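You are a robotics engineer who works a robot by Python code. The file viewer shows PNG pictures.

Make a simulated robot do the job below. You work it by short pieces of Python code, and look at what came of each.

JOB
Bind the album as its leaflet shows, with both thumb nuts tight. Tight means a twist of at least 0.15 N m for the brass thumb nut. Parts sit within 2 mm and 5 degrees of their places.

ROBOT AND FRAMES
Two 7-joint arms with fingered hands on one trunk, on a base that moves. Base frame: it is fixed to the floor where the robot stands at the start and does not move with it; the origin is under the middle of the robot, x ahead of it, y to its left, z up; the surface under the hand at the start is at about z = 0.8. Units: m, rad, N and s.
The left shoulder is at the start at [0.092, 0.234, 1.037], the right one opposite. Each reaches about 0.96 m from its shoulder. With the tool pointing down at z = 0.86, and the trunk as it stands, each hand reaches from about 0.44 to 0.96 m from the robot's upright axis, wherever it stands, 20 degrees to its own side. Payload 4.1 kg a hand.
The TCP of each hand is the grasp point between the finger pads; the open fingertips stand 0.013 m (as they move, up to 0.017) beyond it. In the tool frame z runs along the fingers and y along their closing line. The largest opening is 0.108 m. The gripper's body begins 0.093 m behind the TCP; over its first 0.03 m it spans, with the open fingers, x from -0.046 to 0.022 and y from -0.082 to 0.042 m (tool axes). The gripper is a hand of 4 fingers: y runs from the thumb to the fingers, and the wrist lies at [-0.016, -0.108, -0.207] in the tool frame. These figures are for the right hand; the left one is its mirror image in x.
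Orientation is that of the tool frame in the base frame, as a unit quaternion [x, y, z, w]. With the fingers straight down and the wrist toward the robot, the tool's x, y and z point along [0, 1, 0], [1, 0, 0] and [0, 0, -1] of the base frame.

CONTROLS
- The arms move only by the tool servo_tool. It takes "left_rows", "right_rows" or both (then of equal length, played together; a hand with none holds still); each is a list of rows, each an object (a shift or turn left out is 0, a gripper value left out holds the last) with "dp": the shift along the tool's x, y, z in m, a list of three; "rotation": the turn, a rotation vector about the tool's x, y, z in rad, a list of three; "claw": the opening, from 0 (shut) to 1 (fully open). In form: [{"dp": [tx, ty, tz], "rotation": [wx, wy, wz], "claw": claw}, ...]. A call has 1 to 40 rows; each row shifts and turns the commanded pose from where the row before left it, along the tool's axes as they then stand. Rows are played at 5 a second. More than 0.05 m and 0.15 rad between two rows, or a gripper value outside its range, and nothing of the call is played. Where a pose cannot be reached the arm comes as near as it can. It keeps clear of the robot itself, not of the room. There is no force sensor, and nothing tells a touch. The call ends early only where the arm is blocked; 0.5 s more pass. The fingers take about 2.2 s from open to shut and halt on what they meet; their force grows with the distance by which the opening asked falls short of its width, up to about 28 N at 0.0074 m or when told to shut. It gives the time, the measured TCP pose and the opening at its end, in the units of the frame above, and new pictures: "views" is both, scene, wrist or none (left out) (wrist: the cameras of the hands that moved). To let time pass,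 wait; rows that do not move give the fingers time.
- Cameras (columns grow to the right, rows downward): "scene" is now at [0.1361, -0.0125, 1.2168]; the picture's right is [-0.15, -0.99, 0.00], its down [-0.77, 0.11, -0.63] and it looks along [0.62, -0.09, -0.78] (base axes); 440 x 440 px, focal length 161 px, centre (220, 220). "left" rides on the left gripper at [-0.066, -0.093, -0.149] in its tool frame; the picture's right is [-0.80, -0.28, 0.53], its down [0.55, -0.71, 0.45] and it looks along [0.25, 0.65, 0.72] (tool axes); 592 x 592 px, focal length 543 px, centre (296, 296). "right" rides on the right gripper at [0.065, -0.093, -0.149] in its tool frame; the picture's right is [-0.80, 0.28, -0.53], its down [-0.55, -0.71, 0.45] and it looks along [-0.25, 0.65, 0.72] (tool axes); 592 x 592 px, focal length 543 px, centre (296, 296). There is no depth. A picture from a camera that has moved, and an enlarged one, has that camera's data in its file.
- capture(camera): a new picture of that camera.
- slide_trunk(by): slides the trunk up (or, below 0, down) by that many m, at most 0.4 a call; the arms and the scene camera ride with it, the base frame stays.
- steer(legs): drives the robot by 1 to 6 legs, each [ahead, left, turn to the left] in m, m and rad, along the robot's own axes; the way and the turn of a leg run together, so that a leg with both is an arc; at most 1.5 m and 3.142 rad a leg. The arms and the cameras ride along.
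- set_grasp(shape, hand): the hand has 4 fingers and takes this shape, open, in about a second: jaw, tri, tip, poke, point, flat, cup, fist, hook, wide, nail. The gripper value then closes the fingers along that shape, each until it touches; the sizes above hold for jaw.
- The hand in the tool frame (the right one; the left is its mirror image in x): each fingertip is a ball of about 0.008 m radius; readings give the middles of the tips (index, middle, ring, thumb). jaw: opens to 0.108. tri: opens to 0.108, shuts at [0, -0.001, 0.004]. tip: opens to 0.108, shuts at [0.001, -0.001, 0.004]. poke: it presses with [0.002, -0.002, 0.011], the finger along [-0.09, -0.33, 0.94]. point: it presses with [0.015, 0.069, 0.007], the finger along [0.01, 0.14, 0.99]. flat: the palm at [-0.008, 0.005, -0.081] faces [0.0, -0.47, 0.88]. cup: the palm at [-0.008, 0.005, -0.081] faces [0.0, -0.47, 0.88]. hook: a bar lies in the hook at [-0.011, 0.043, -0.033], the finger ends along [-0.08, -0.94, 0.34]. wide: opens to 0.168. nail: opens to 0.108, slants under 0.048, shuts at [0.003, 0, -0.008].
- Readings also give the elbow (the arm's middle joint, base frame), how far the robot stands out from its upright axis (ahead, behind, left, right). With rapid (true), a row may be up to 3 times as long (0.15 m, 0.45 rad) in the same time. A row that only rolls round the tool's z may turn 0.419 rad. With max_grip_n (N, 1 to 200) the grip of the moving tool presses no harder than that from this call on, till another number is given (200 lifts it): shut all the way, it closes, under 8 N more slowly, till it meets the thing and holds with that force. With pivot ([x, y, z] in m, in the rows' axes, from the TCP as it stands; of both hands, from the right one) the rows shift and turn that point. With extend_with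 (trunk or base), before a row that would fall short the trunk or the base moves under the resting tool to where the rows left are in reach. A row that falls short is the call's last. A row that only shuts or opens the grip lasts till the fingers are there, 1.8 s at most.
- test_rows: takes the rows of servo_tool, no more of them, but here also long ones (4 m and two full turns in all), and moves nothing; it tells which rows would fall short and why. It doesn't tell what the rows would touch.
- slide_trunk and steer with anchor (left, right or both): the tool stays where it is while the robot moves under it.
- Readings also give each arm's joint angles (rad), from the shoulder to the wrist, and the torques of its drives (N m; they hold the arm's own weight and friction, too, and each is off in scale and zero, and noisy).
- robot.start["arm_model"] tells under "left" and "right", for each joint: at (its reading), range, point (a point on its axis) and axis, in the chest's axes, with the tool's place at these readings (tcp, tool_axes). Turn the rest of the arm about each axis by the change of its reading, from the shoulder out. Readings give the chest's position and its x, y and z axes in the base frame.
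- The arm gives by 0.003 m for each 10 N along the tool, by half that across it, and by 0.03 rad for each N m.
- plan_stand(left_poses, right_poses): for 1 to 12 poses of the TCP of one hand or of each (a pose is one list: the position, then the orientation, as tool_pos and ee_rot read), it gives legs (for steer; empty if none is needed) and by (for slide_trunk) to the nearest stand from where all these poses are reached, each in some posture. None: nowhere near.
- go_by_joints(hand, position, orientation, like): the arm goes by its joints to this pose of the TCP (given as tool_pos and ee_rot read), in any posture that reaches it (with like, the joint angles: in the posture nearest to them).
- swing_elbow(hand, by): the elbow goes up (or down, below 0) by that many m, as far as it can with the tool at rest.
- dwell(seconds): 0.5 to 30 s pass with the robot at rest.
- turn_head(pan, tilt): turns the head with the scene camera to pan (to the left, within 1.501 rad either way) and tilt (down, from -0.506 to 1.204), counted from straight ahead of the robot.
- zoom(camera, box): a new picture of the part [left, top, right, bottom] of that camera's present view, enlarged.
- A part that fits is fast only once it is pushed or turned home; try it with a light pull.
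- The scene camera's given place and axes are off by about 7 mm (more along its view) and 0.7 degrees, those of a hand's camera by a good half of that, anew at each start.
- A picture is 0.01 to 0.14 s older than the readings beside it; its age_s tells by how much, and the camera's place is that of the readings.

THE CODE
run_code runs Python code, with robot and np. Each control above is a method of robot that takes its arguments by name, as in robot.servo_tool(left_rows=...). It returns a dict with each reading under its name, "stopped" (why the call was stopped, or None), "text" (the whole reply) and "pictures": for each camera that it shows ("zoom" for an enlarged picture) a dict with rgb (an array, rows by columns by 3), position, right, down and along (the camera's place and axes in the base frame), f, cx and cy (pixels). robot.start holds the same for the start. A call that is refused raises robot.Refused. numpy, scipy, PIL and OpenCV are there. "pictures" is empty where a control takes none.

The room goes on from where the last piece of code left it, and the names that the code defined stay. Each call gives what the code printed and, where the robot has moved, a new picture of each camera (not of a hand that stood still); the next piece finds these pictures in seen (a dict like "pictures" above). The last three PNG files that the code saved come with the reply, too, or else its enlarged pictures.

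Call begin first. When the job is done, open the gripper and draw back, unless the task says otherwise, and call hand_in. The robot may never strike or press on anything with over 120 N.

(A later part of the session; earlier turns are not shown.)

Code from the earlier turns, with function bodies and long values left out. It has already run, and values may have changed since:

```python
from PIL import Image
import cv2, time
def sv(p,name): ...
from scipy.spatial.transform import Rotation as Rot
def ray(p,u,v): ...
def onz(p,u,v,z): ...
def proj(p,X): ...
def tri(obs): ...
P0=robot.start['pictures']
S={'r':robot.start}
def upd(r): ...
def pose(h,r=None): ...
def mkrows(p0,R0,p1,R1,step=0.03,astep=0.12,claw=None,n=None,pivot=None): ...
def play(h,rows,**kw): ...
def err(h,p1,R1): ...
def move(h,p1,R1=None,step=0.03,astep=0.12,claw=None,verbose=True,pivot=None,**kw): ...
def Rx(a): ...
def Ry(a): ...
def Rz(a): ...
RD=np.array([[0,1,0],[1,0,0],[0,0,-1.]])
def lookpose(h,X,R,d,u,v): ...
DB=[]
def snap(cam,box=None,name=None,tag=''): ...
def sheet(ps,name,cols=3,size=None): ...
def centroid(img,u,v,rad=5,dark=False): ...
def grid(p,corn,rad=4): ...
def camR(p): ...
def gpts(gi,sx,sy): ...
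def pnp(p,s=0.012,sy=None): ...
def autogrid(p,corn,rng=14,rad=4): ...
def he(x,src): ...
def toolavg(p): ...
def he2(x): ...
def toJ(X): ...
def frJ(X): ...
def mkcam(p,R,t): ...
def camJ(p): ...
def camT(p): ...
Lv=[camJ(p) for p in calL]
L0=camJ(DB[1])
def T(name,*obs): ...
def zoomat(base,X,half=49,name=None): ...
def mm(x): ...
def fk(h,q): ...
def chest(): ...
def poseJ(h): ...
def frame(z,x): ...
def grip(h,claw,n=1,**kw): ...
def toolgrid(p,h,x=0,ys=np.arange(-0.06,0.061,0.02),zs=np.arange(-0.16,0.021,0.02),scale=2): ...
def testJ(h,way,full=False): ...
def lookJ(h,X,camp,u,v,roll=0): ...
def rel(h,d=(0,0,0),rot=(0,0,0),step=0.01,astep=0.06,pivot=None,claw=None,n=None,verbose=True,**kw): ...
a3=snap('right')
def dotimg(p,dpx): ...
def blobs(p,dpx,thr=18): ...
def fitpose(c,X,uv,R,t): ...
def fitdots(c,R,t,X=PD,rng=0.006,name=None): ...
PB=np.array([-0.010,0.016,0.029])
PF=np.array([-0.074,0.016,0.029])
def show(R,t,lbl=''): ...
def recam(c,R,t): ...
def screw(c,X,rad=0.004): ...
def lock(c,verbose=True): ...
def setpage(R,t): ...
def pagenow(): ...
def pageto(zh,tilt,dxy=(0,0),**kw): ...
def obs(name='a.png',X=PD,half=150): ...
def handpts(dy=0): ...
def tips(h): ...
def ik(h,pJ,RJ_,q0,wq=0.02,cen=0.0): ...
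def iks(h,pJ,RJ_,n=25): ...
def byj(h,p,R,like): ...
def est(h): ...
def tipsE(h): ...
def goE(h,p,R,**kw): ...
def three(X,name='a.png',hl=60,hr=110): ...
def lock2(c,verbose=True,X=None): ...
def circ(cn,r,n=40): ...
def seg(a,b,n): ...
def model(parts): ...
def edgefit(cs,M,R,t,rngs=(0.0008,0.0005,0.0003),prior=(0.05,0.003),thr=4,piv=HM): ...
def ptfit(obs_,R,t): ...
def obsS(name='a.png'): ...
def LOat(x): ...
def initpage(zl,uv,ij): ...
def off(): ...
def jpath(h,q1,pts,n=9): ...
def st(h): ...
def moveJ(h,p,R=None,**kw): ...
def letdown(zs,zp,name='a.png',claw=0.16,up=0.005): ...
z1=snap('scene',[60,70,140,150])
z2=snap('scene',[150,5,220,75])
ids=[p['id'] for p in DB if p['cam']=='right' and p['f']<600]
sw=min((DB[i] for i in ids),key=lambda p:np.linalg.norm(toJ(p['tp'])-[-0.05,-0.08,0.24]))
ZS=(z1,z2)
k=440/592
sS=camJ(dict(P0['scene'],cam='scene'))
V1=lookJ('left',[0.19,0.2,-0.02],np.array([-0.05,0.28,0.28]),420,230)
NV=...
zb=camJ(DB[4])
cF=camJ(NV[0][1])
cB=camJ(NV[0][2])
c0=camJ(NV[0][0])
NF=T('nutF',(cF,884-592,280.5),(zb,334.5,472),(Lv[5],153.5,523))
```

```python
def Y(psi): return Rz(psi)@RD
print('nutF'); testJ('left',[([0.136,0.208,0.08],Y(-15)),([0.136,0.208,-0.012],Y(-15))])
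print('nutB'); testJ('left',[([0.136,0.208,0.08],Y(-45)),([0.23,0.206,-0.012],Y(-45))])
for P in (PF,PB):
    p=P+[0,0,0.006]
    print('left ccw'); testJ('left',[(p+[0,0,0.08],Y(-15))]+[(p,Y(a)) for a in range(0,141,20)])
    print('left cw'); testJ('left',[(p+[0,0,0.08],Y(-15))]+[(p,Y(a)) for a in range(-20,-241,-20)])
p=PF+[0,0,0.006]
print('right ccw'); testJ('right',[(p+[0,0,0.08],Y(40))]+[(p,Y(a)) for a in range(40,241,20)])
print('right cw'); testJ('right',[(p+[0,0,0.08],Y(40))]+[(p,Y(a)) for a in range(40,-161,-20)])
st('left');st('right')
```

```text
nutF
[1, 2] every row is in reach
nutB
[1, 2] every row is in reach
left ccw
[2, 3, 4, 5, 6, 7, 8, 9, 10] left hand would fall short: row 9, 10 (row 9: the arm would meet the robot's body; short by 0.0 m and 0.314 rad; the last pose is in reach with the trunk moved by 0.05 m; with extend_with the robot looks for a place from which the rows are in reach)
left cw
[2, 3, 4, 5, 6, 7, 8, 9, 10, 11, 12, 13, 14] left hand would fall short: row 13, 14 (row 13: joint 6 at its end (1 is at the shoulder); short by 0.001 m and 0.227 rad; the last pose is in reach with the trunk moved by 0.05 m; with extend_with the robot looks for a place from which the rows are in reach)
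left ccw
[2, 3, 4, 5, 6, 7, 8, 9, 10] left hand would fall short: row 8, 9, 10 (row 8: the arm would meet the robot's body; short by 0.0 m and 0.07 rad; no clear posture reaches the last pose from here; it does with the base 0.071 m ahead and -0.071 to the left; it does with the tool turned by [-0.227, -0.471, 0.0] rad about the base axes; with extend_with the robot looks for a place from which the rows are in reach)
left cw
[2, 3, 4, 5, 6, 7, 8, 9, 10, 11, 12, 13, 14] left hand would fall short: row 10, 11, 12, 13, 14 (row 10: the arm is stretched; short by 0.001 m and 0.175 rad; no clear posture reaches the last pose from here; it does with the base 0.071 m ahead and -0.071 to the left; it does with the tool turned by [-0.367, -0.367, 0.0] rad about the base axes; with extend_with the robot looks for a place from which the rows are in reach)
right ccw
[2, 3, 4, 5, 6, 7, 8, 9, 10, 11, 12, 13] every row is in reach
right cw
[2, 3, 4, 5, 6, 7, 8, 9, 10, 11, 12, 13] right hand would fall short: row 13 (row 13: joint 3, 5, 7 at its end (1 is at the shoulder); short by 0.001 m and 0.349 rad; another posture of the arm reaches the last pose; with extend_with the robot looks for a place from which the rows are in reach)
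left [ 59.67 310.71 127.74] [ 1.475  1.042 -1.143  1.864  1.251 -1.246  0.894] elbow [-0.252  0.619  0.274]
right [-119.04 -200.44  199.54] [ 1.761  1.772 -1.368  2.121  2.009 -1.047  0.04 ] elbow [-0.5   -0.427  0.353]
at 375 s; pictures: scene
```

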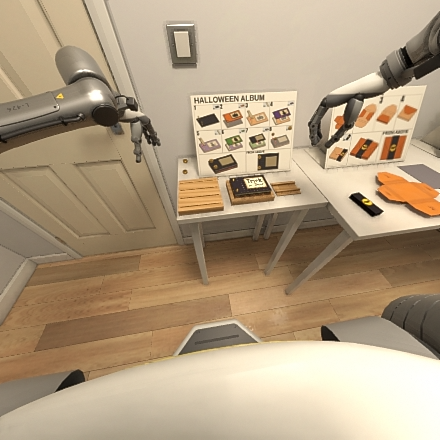

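```python
NF=np.array([0.136,0.208,-0.012])
moveJ('left',[0.11,0.235,0.09],Y(-15))
upd(robot.set_grasp(shape='tri',hand='left')); grip('left',0.32)
moveJ('left',[0.135,0.208,0.05],Y(-15),step=0.015)
goE('left',[0.135,0.2083,0.012],Y(-15),step=0.008)
print(mm(tipsE('left'))); st('left')
b=snap('left'); z1=zoomat(b,NF+[0,0,0.005],90)
b=snap('scene'); z3=zoomat(b,NF+[0,0,0.02],37)
sheet([z1,z3],'a.png')
```

```text
left at [0.6009 0.1365 0.9155] err mm [-0.1  0.2  0.5] deg [ 0.    0.16 -0.22] open 0.1079 t 376.1
left opening 0.0347 [[-0.0084, 0.0235, 0.0039], [0.0094, 0.0243, 0.0031], [0.0274, -0.0067, -0.0605], [0.0011, -0.0237, 0.0016]]
left at [0.6322 0.116  0.8743] err mm [ 0.1 -0.5 -0.7] deg [ 0.08 -0.08  0.26] open 0.034 t 380.6
left J [133.55 209.08  13.24] err [-0.9  0.1  1.8] [ 0.16 -0.03 -0.19] open 0.034 t 382.0
[[155.26 193.97   8.43]
 [160.78 212.36   9.46]
 [135.12 237.24  73.7 ]
 [109.44 217.93   9.75]]
left [133.55 209.08  13.24] [ 1.412  0.684 -1.258  1.522  1.016 -1.14   0.977] elbow [-0.194  0.514  0.199]
at 382 s; pictures: scene, left, a.png
```

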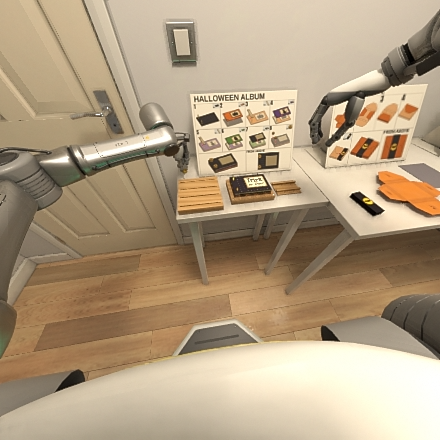

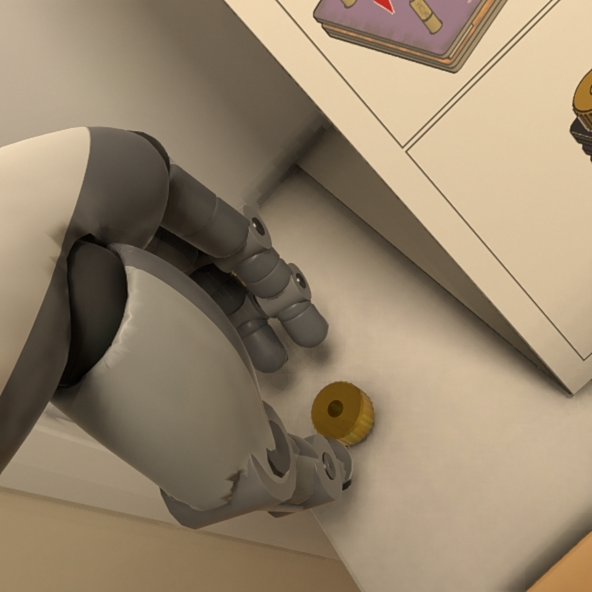

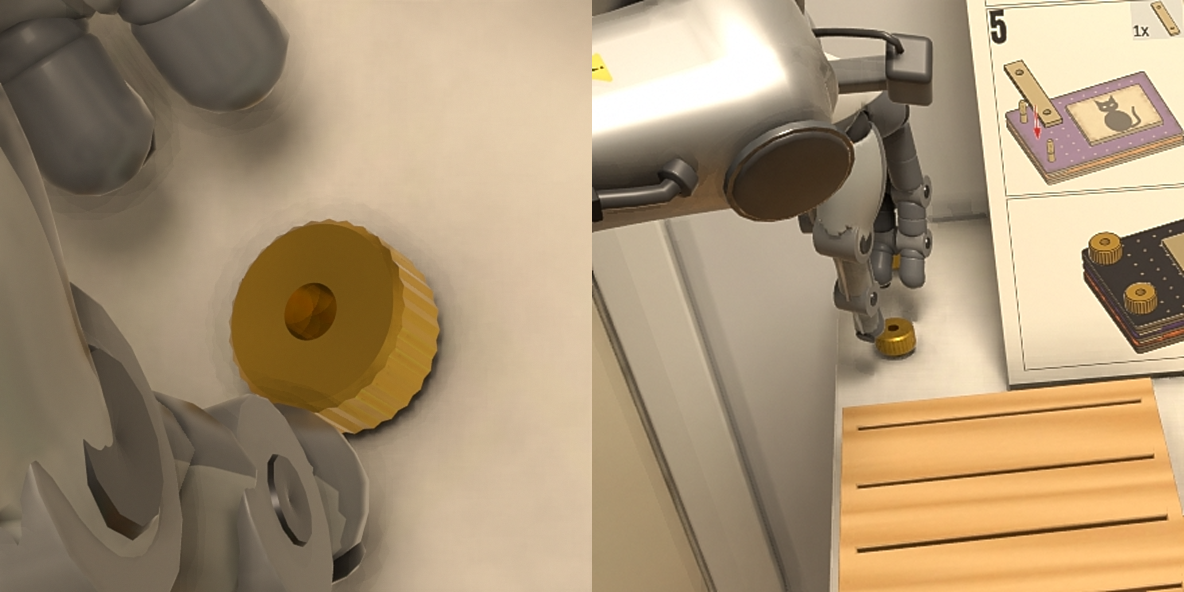

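```python
c1=camJ(z1)
NF=T('nutF',(cF,884-592,280.5),(zb,334.5,472),(Lv[5],153.5,523),(c1,310.5,311.5))
print(mm(onz(c1,310.5,311.5,NF[2])))
for n_,(u,v) in dict(h1=(300,337),h2=(322,285),f1=(283,401),f2=(350,227),f3=(391,300),o1=(231,320)).items(): p_=onz(c1,u,v,NF[2]); print(n_,mm(np.linalg.norm((p_-onz(c1,310.5,311.5,NF[2]))[:2])))
tp,tR,_=est('left'); n_=onz(c1,310.5,311.5,NF[2]); print('nut in tool',mm(tR.T@(n_-tp)))
```

```text
nutF [136.  208.1 -11.6] res 3.5
[136.16 208.54 -11.6 ]
h1 3.13
h2 3.31
f1 10.57
f2 10.75
f3 10.26
o1 10.67
nut in tool [-0.19  1.84 24.75]
at 382 s; pictures: none, as the robot has not moved
```

```python
rel('left',tR@[-0.0005,0.0006,0]+[0,0,-0.0245],step=0.003)
print(mm(tipsE('left')))
b=snap('left'); z1=zoomat(b,NF,90)
grip('left',0.0,max_grip_n=10)
b=snap('left'); z2=zoomat(b,NF,90); print(mm(tipsE('left')))
rel('left',[0,0,0.02],step=0.004); print(S['r']['left_fingertips'])
b=snap('left'); z3=zoomat(b,NF+[0,0,0.02],90)
sheet([z1,z2,z3],'a.png')
```

```text
left J [134.18 207.15 -12.36] err [ 0.2 -1.3 -1.1] [0. 0. 0.] open 0.034 t 384.1
[[155.01 191.51 -16.2 ]
 [160.54 209.9  -15.17]
 [134.88 234.8   49.06]
 [109.21 215.49 -14.89]]
left opening 0.016 [[-0.0094, 0.0123, 0.0034], [0.0092, 0.0141, 0.0041], [0.0269, -0.0072, -0.061], [-0.0004, -0.0181, 0.0029]]
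[[143.58 194.42 -14.65]
 [150.21 211.9  -15.31]
 [134.26 234.46  49.81]
 [116.62 211.1  -14.14]]
left J [134.87 206.25   8.04] err [ 0.7 -0.9  0.1] [0. 0. 0.] open 0.0137 t 387.1
[[-0.0095, 0.0122, 0.0043], [0.0094, 0.0136, 0.0035], [0.0267, -0.0042, -0.0702], [0.0001, -0.0173, 0.0034]]
at 387 s; pictures: scene, left, a.png
```

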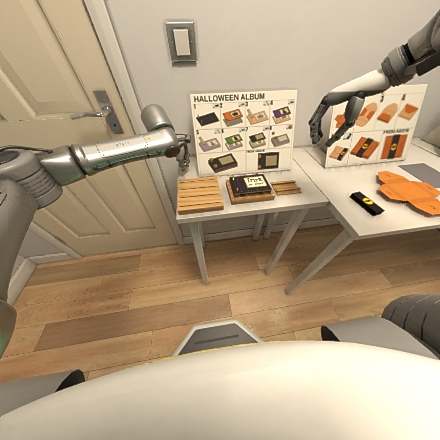

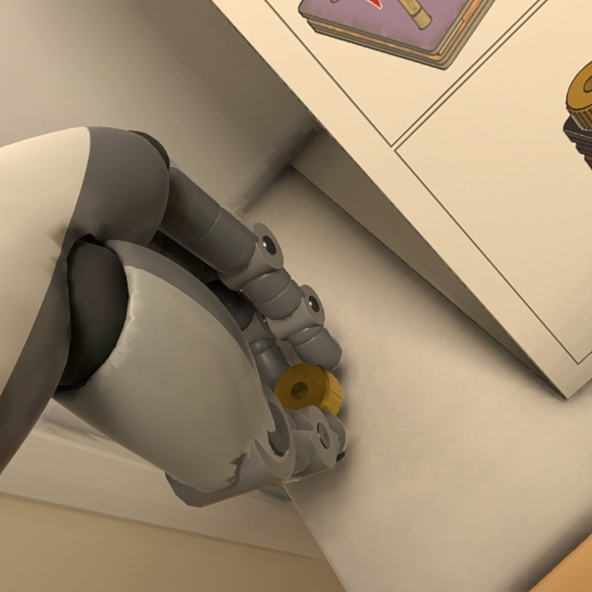

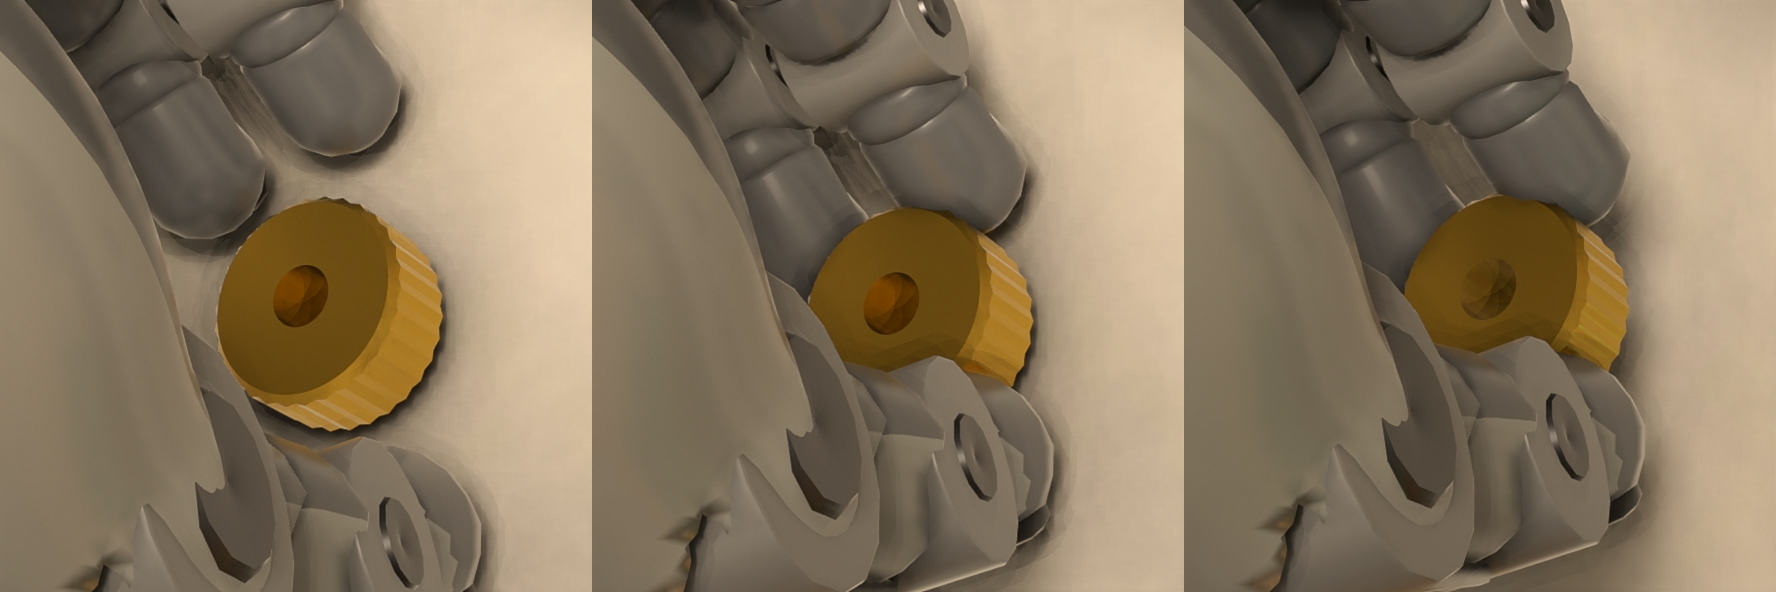

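```python
rel('left',[-0.02,0.01,0.08],step=0.015)
way=[([0.0,0.15,0.11],Y(0)),([-0.073,0.017,0.10],Y(30)),([-0.073,0.017,0.055],Y(30))]
if testJ('left',way):
    moveJ('left',*way[0],step=0.02); moveJ('left',*way[1],step=0.02); moveJ('left',*way[2],step=0.01); st('left')
RO=lookJ('right',[-0.06,0.016,0.035],np.array([-0.12,-0.36,0.19]),170,340); print(RO, RO[0]+RO[1]@[-0.016,-0.108,-0.207])
testJ('right',[RO],True)
```

```text
left J [114.43 220.1   87.24] err [-0.4  3.9 -0.8] [ 0.06 -0.1  -0.  ] open 0.0138 t 388.8
[1, 3, 4] every row is in reach
left at [0.5165 0.0231 0.9366] err mm [ 0.2 -3.   1.6] deg [-0.3  -0.2  -0.03] open 0.0138 t 390.5
left at [ 0.4793 -0.1197  0.9244] err mm [-0.2  1.4 -0.6] deg [ 0.09  0.21 -0.02] open 0.0149 t 392.6
left at [ 0.4797 -0.1215  0.8806] err mm [ 0.2 -0.4  0.6] deg [ 0.03  0.36 -0.28] open 0.0149 t 394.0
left [-72.91  16.56  55.64] [ 1.899  0.291 -1.524  1.745  1.374 -1.709  2.34 ] elbow [-0.202  0.315  0.328]
(array([-0.0452, -0.199 ,  0.1306]), array([[-0.993 , -0.0728,  0.0932],
       [-0.0047,  0.8117,  0.584 ],
       [-0.1182,  0.5795, -0.8064]])) [-0.0408 -0.4075  0.2368]
[3] every row is in reach
right fingertips at the last pose, as now bent (base frame): [[0.548, -0.311, 0.96], [0.566, -0.306, 0.962], [0.582, -0.303, 0.967], [0.566, -0.335, 0.943]]
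at 394 s; pictures: scene, left
```

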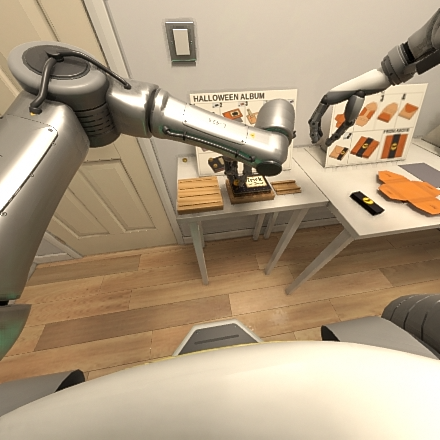

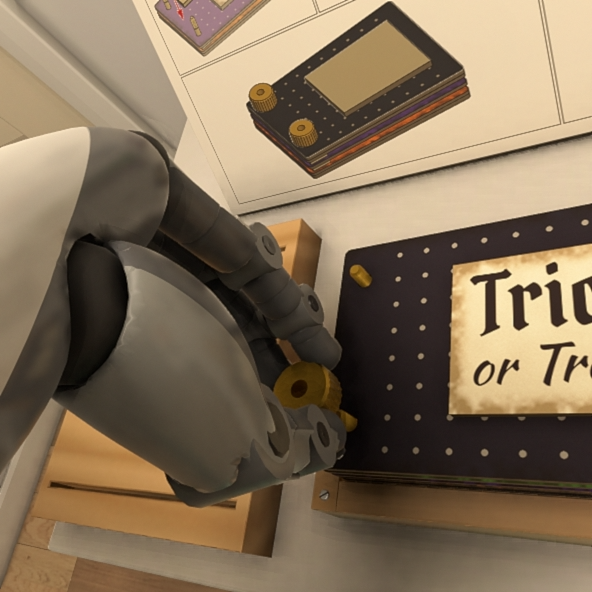

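```python
RO=lookJ('right',[-0.06,0.016,0.035],np.array([-0.10,-0.37,0.13]),170,340); print(RO)
if testJ('right',[(RO[0]+[0,-0.02,0.06],RO[1]),RO],True):
    moveJ('right',RO[0]+[0,-0.02,0.06],RO[1],claw=0.08); moveJ('right',*RO,step=0.015); st('right')
def two(X,name='a.png',hl=90,hr=49):
    b=snap('left'); z1=zoomat(b,X,hl); b=snap('right'); z2=zoomat(b,X,hr)
    if name: sheet([z1,z2],name)
    return z1,z2
Z=two(PF+[0,0,0.015])
```

```text
(array([-0.0335, -0.1983,  0.0961]), array([[-0.9893, -0.1269,  0.0724],
       [-0.0404,  0.7139,  0.6991],
       [-0.1404,  0.6886, -0.7114]]))
[3, 4] every row is in reach
right fingertips at the last pose, as now bent (base frame): [[0.559, -0.309, 0.928], [0.577, -0.304, 0.93], [0.593, -0.3, 0.936], [0.577, -0.329, 0.907]]
right at [ 0.5772 -0.3392  0.9814] err mm [-0.4 -0.6  0.3] deg [-0.23  0.04  0.1 ] open 0.0078 t 396.7
right at [ 0.5736 -0.3194  0.9191] err mm [ 1.1 -0.1 -2. ] deg [-0.16  0.31  0.08] open 0.0078 t 398.3
right [ -32.45 -198.71   94.14] [ 0.84   1.164 -0.374  1.222  2.635 -1.588 -1.382] elbow [-0.36  -0.397  0.135]
at 398 s; pictures: scene, right, a.png
```

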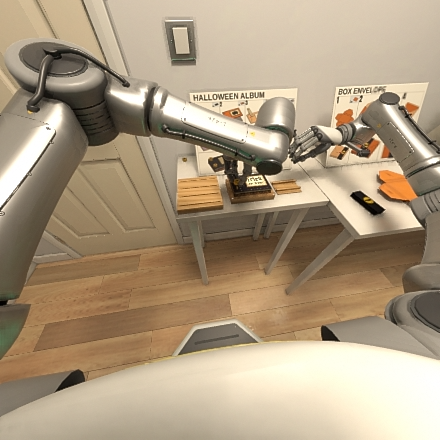

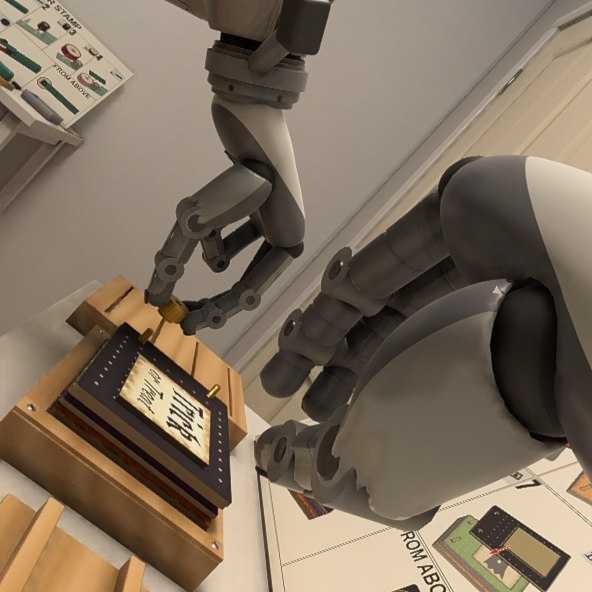

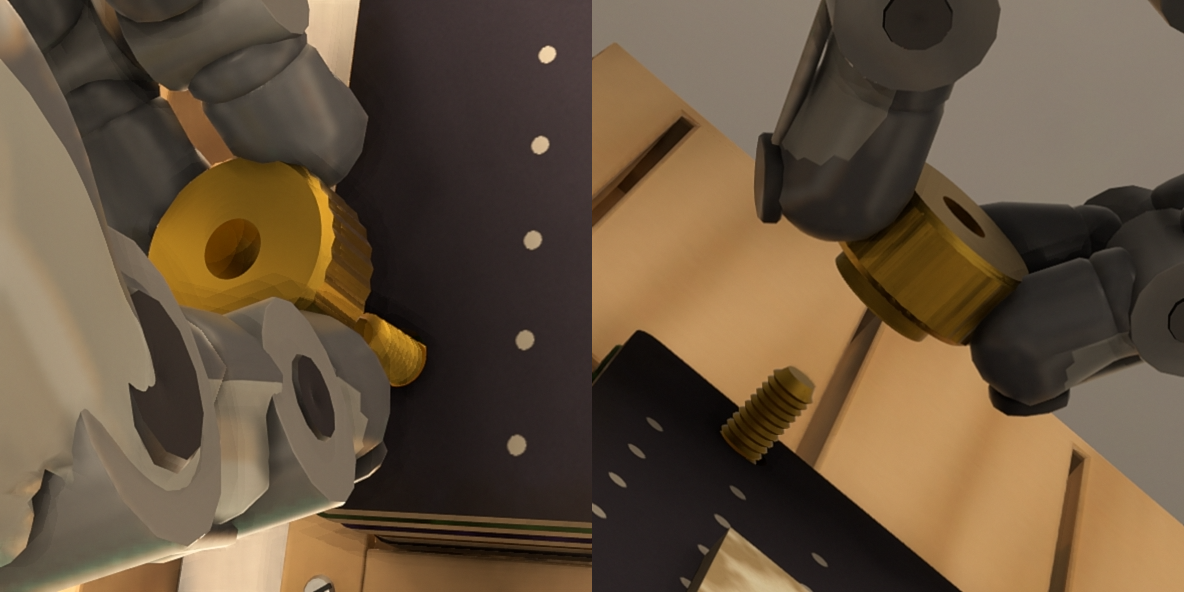

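```python
def upright(c,X,ppm=12,size=592,marks=True):
    X=np.array(X,float); d=X-c['position']; D=np.linalg.norm(d); a=d/D; r=np.cross(a,[0,0,1]); r/=np.linalg.norm(r); dn=np.cross(a,r)
    f=ppm*1000*D; K2=np.array([[f,0,size/2-.5],[0,f,size/2-.5],[0,0,1]]); K1=np.array([[c['f'],0,c['cx']-.5],[0,c['f'],c['cy']-.5],[0,0,1]])
    H=K2@np.array([r,dn,a])@np.array([c['right'],c['down'],c['along']]).T@np.linalg.inv(K1)
    q=dict(c); q.update(right=r,down=dn,along=a,f=f,cx=size/2,cy=size/2,rgb=cv2.warpPerspective(c['rgb'],H,(size,size),flags=cv2.INTER_CUBIC))
    return q
def drawc(c,circles,im=None,col=(255,0,0)):
    im=c['rgb'].copy() if im is None else im
    for W in circles:
        for u,v in proj(c,W): cv2.circle(im,(int(u),int(v)),0,col,-1)
    return im
b=snap('left'); zl=zoomat(b,[-0.05,-0.01,0.02],140); cl0=lock2(camJ(zl))
b=snap('right'); zr=zoomat(b,[-0.05,0.0,0.02],80); cr0=lock2(camJ(zr))
def same(c0,z): return mkcam(z,np.array([c0['right'],c0['down'],c0['along']]).T,c0['position'])
cl=same(cl0,Z[0]); cr=same(cr0,Z[1])
print('post tip pred',proj(cr,PF),proj(cr,PF-[0,0,0.0103]))
N0=T('nut top',(cl,232.5,248.5),(cr,963-592,216))
ur=upright(cr,PF+[0,0,0.012])
Rn=np.eye(3)
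im=drawc(ur,[circ(N0,0.0033)[0],circ(N0,0.0108,90)[0],circ(N0-[0,0,0.001],0.0118,90)[0],circ(N0-[0,0,0.0095],0.0118,90)[0],circ(N0-[0,0,0.0125],0.007,60)[0],circ(PF,0.002)[0]])
sheet([drawc(cl,[circ(N0,0.0033)[0],circ(N0,0.0108,90)[0],circ(N0-[0,0,0.0095],0.0118,90)[0]]),im],'a.png',size=888)
```

```text
left lock pts 23 corr [0.01 0.18 0.04] rms 0.02
right lock pts 21 corr [ 0.58 -0.46 -0.43] rms 0.03
post tip pred [207.3989 381.923 ] [148.3502 445.5923]
nut top [-73.   16.9  56.4] res 1.4
at 398 s; pictures: a.png
```

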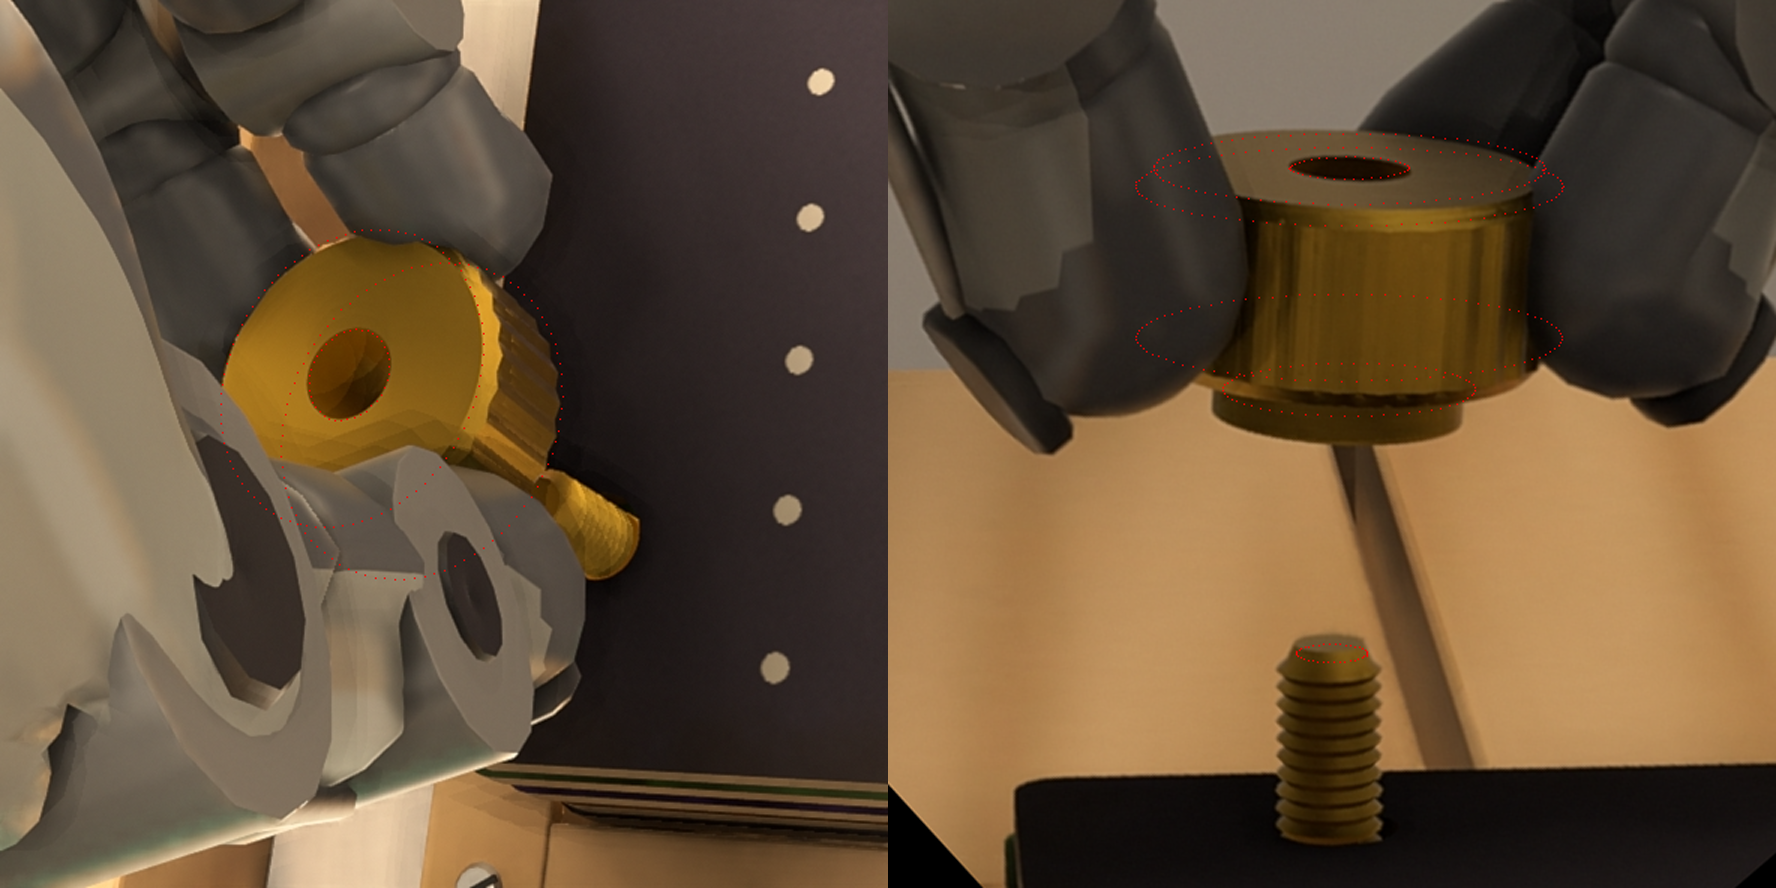

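```python
def arc(cn,r,a0,a1,n):
    a=np.radians(np.linspace(a0,a1,n)); return np.array(cn)+r*np.c_[np.cos(a),np.sin(a),0*a],np.c_[-np.sin(a),np.cos(a),0*a]
NH=0.014
NM=model([circ([0,0,0],0.0033,60),circ([0,0,0],0.0108,90),arc([0,0,-NH],0.0069,-175,-10,50)])
def nutfit(cl,cr,R,t,rngs=(0.0009,0.0006,0.0004,0.00025)):
    R,t,n,e=edgefit([cl,cr],NM,R,t,rngs=rngs,prior=(0.1,0.003),piv=np.array([0,0,-0.005]))
    ax=R[:,2]; R=Rot.align_vectors([ax],[[0,0,1]])[0].as_matrix()
    print('nut top',mm(t),'bottom',mm(t-ax*NH),'lean',np.degrees(ax[:2]).round(2),n,round(e,3)); return R,t
def nutshow(cl,cr,R,t,name='a.png'):
    ur=upright(cr,[t[0],t[1],max(t[2]-0.012,0.03)]); W=[NM[0]@R.T+t]
    sheet([drawc(cl,W),drawc(ur,W)],name,size=888)
Rn,tn=nutfit(cl,cr,Rx(2)@Ry(2.5),N0); nutshow(cl,cr,Rn,tn)
```

```text
nut top [-72.92  17.02  56.32] bottom [-73.59  17.33  42.34] lean [ 2.74 -1.27] [125, 168] 0.042
at 398 s; pictures: a.png
```

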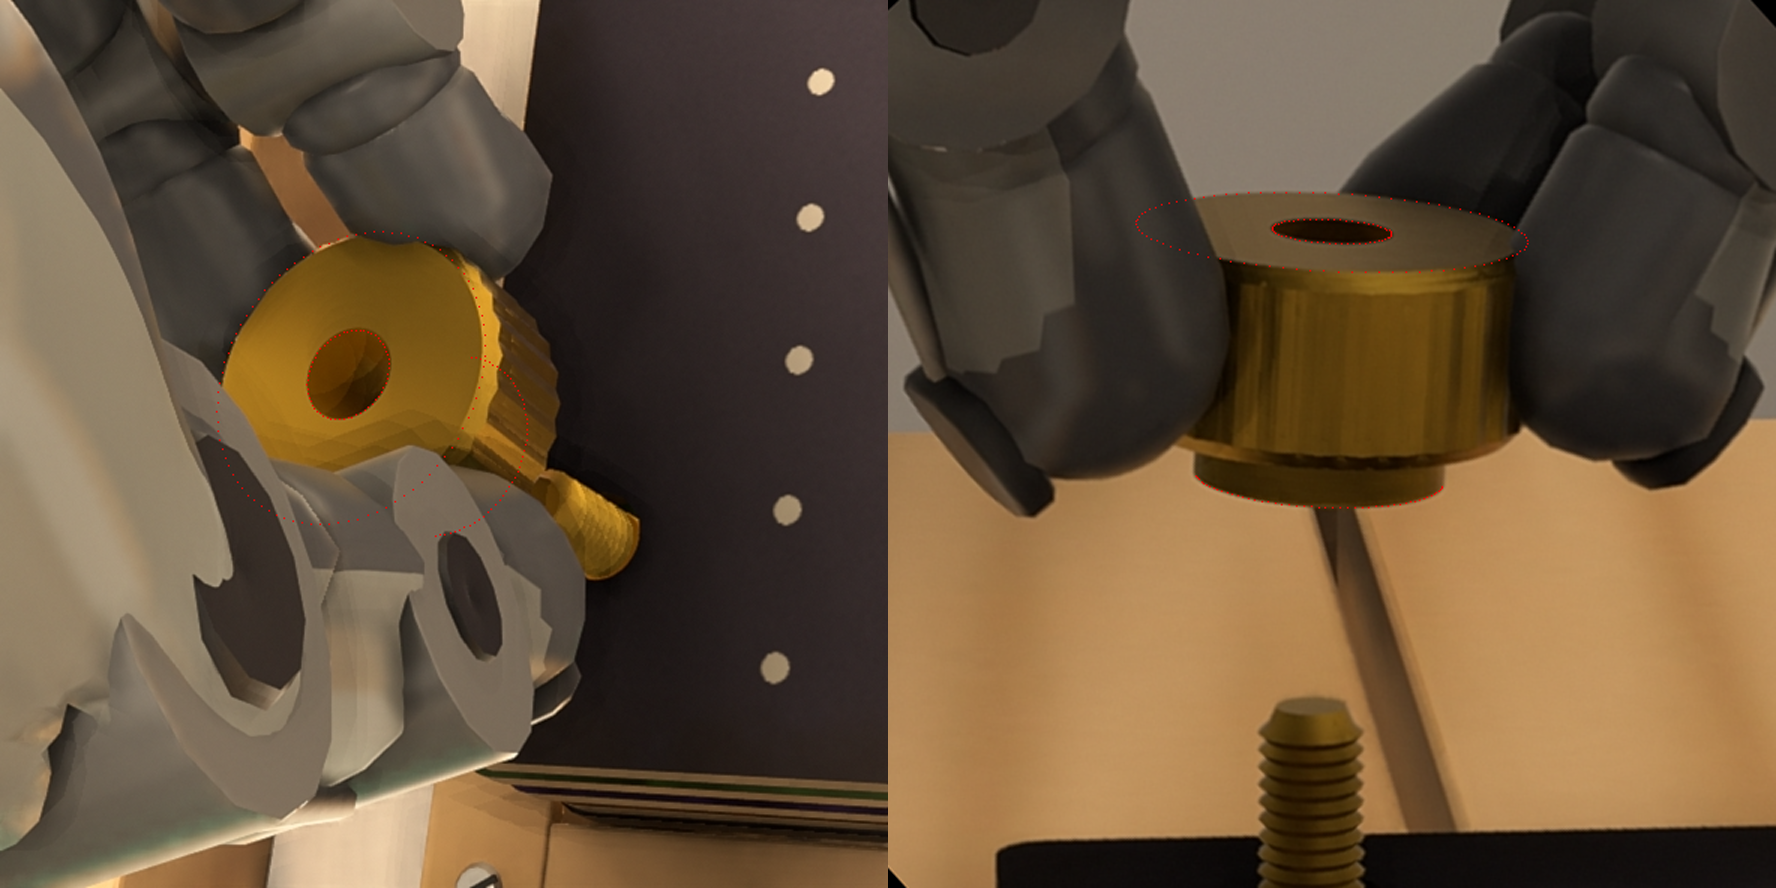

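```python
NUT={'R':Rn,'t':tn}
def nutto(P,zb,**kw):
    R,t=NUT['R'],NUT['t']; bot=t-R[:,2]*NH; tgt=np.array([P[0],P[1],zb])
    rv=np.degrees(Rot.align_vectors([[0,0,1]],[R[:,2]])[0].as_rotvec())
    r=rel('left',tgt-bot,rv,pivot=bot,**kw); NUT['R']=np.eye(3); NUT['t']=tgt+[0,0,NH]; return r
def obsN(name='a.png',fit=True,P=None):
    X=NUT['t']-[0,0,0.008]
    b=snap('left'); zl=zoomat(b,[-0.045,-0.0,0.02],150); cl0=lock2(camJ(zl),False); z1=zoomat(b,X,70)
    b=snap('right'); zr=zoomat(b,[-0.045,0.0,0.02],80); cr0=lock2(camJ(zr),False); z2=zoomat(b,X,49)
    cl=same(cl0,z1); cr=same(cr0,z2); NUT['c']=(cl,cr,cl0,cr0)
    if fit: NUT['R'],NUT['t']=nutfit(cl,cr,NUT['R'],NUT['t'],rngs=(0.0015,0.001,0.0006,0.0004,0.00025))
    if name: nutshow(cl,cr,NUT['R'],NUT['t'],name)
PT=0.0295
b=snap('left'); zz=same(cl0,zoomat(b,PB,49)); Image.fromarray(drawc(zz,[circ([PB[0],PB[1],PT],0.002)[0],circ([PB[0],PB[1],PT-0.0015],0.003)[0]])).save('b.png')
nutto(PF,0.0312,step=0.002,astep=0.01); obsN()
```

```text
left J [-73.53  14.24  44.74] err [1.2 0.3 0.6] [-0.09  0.03  0.1 ] open 0.015 t 399.8
nut top [-73.07  15.86  45.36] bottom [-72.96  15.53  31.37] lean [-0.45  1.34] [122, 168] 0.043
at 400 s; pictures: scene, left, b.png, a.png
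```

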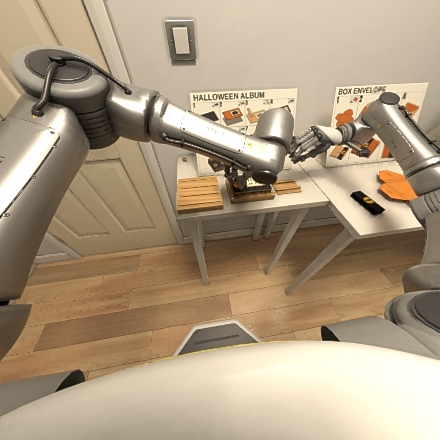

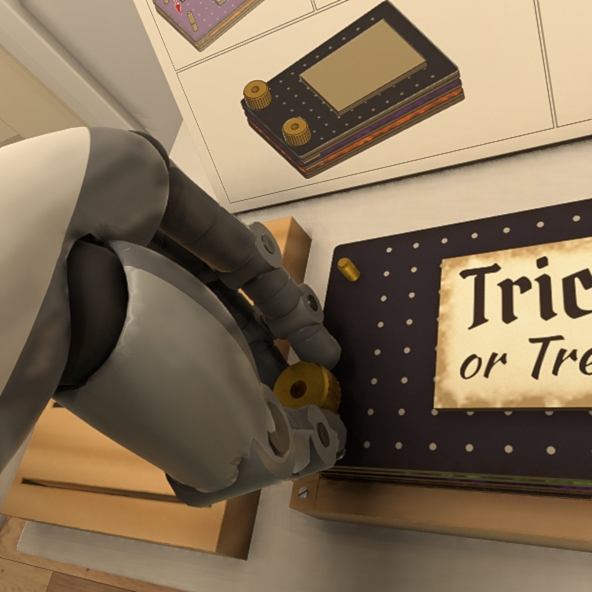

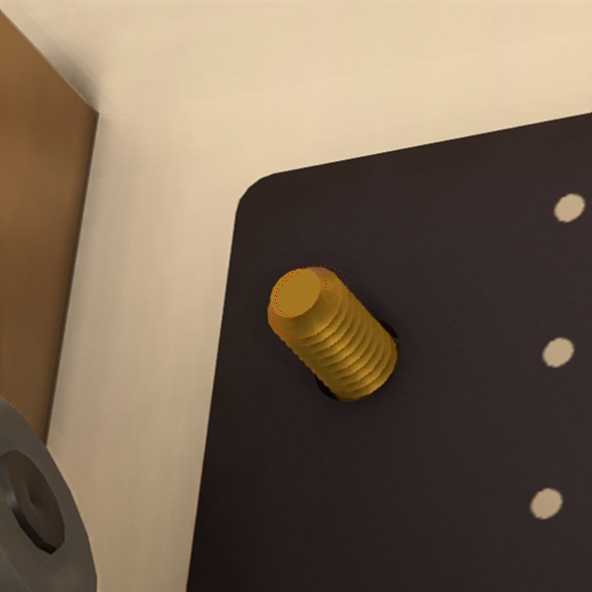

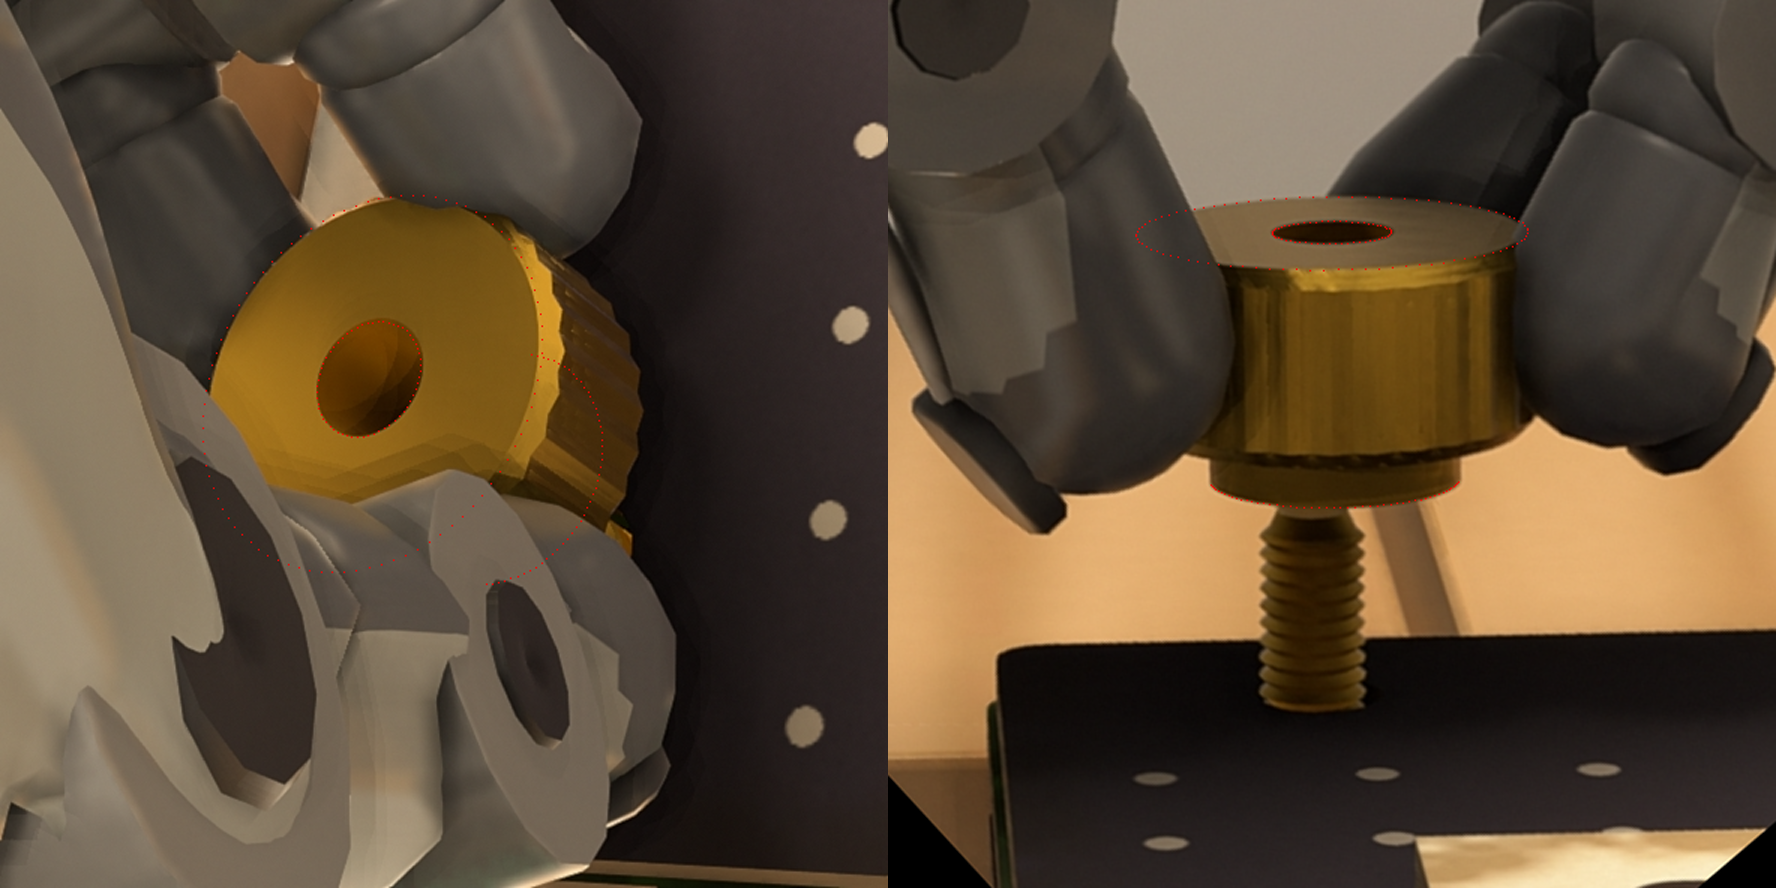

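```python
PFn=np.array([-0.0742,0.0163,PT]);PBn=np.array([-0.0102,0.0163,PT])
NUT['R']=Rot.from_rotvec(Rot.from_matrix(NUT['R']).as_rotvec()*0.6).as_matrix()
nutto(PFn,0.0300,step=0.001,astep=0.01); obsN()
```

```text
left J [-75.8   14.63  42.24] err [-1.1 -0.1 -1.1] [-0.39 -0.3   0.01] open 0.015 t 400.4
nut top [-74.27  16.61  43.7 ] bottom [-74.13  16.43  29.7 ] lean [-0.57  0.76] [121, 168] 0.045
at 400 s; pictures: scene, a.png
```

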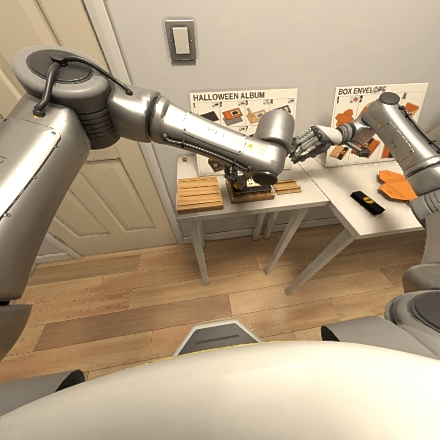

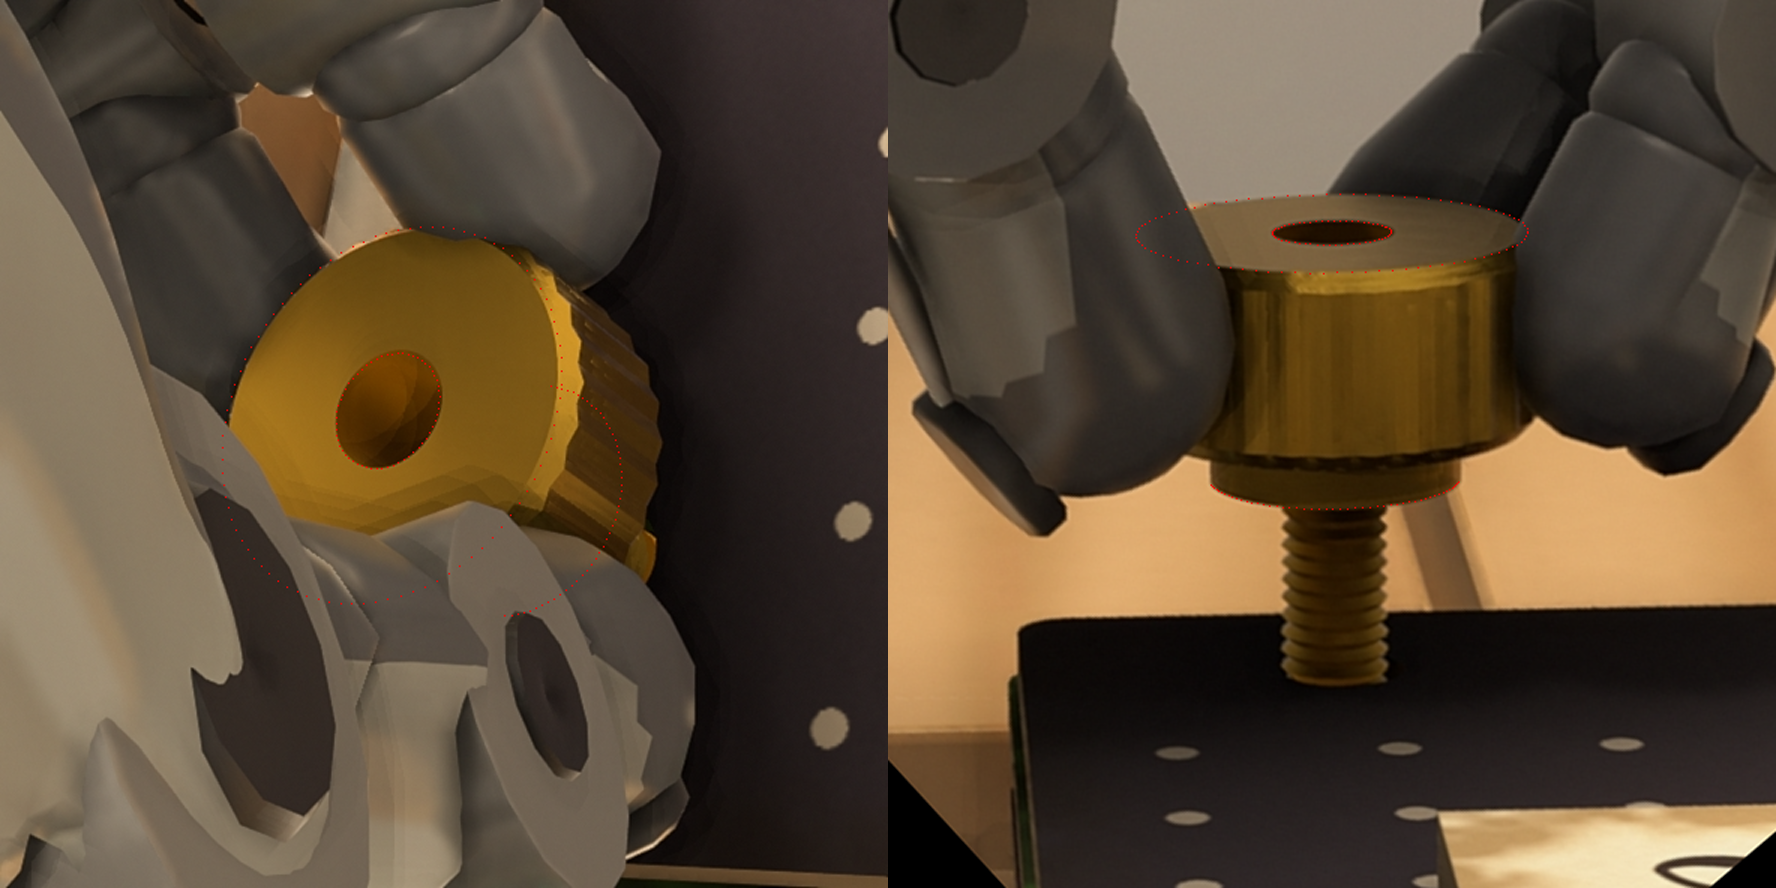

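```python
rel('left',[0,0,-0.003],step=0.0005); NUT['t']=NUT['t']-[0,0,0.002]; obsN(); print(S['r']['left_fingertips'])
```

```text
left J [-74.88  16.15  38.94] err [ 0.9  1.5 -0.3] [0. 0. 0.] open 0.015 t 402.1
nut top [-74.64  17.25  40.14] bottom [-74.49  17.    26.14] lean [-0.6   1.02] [124, 170] 0.042
[[-0.0098, 0.0129, 0.004], [0.0103, 0.0144, 0.0032], [0.0267, -0.0042, -0.0702], [-0.0003, -0.0157, 0.0031]]
at 402 s; pictures: scene, left, a.png
```

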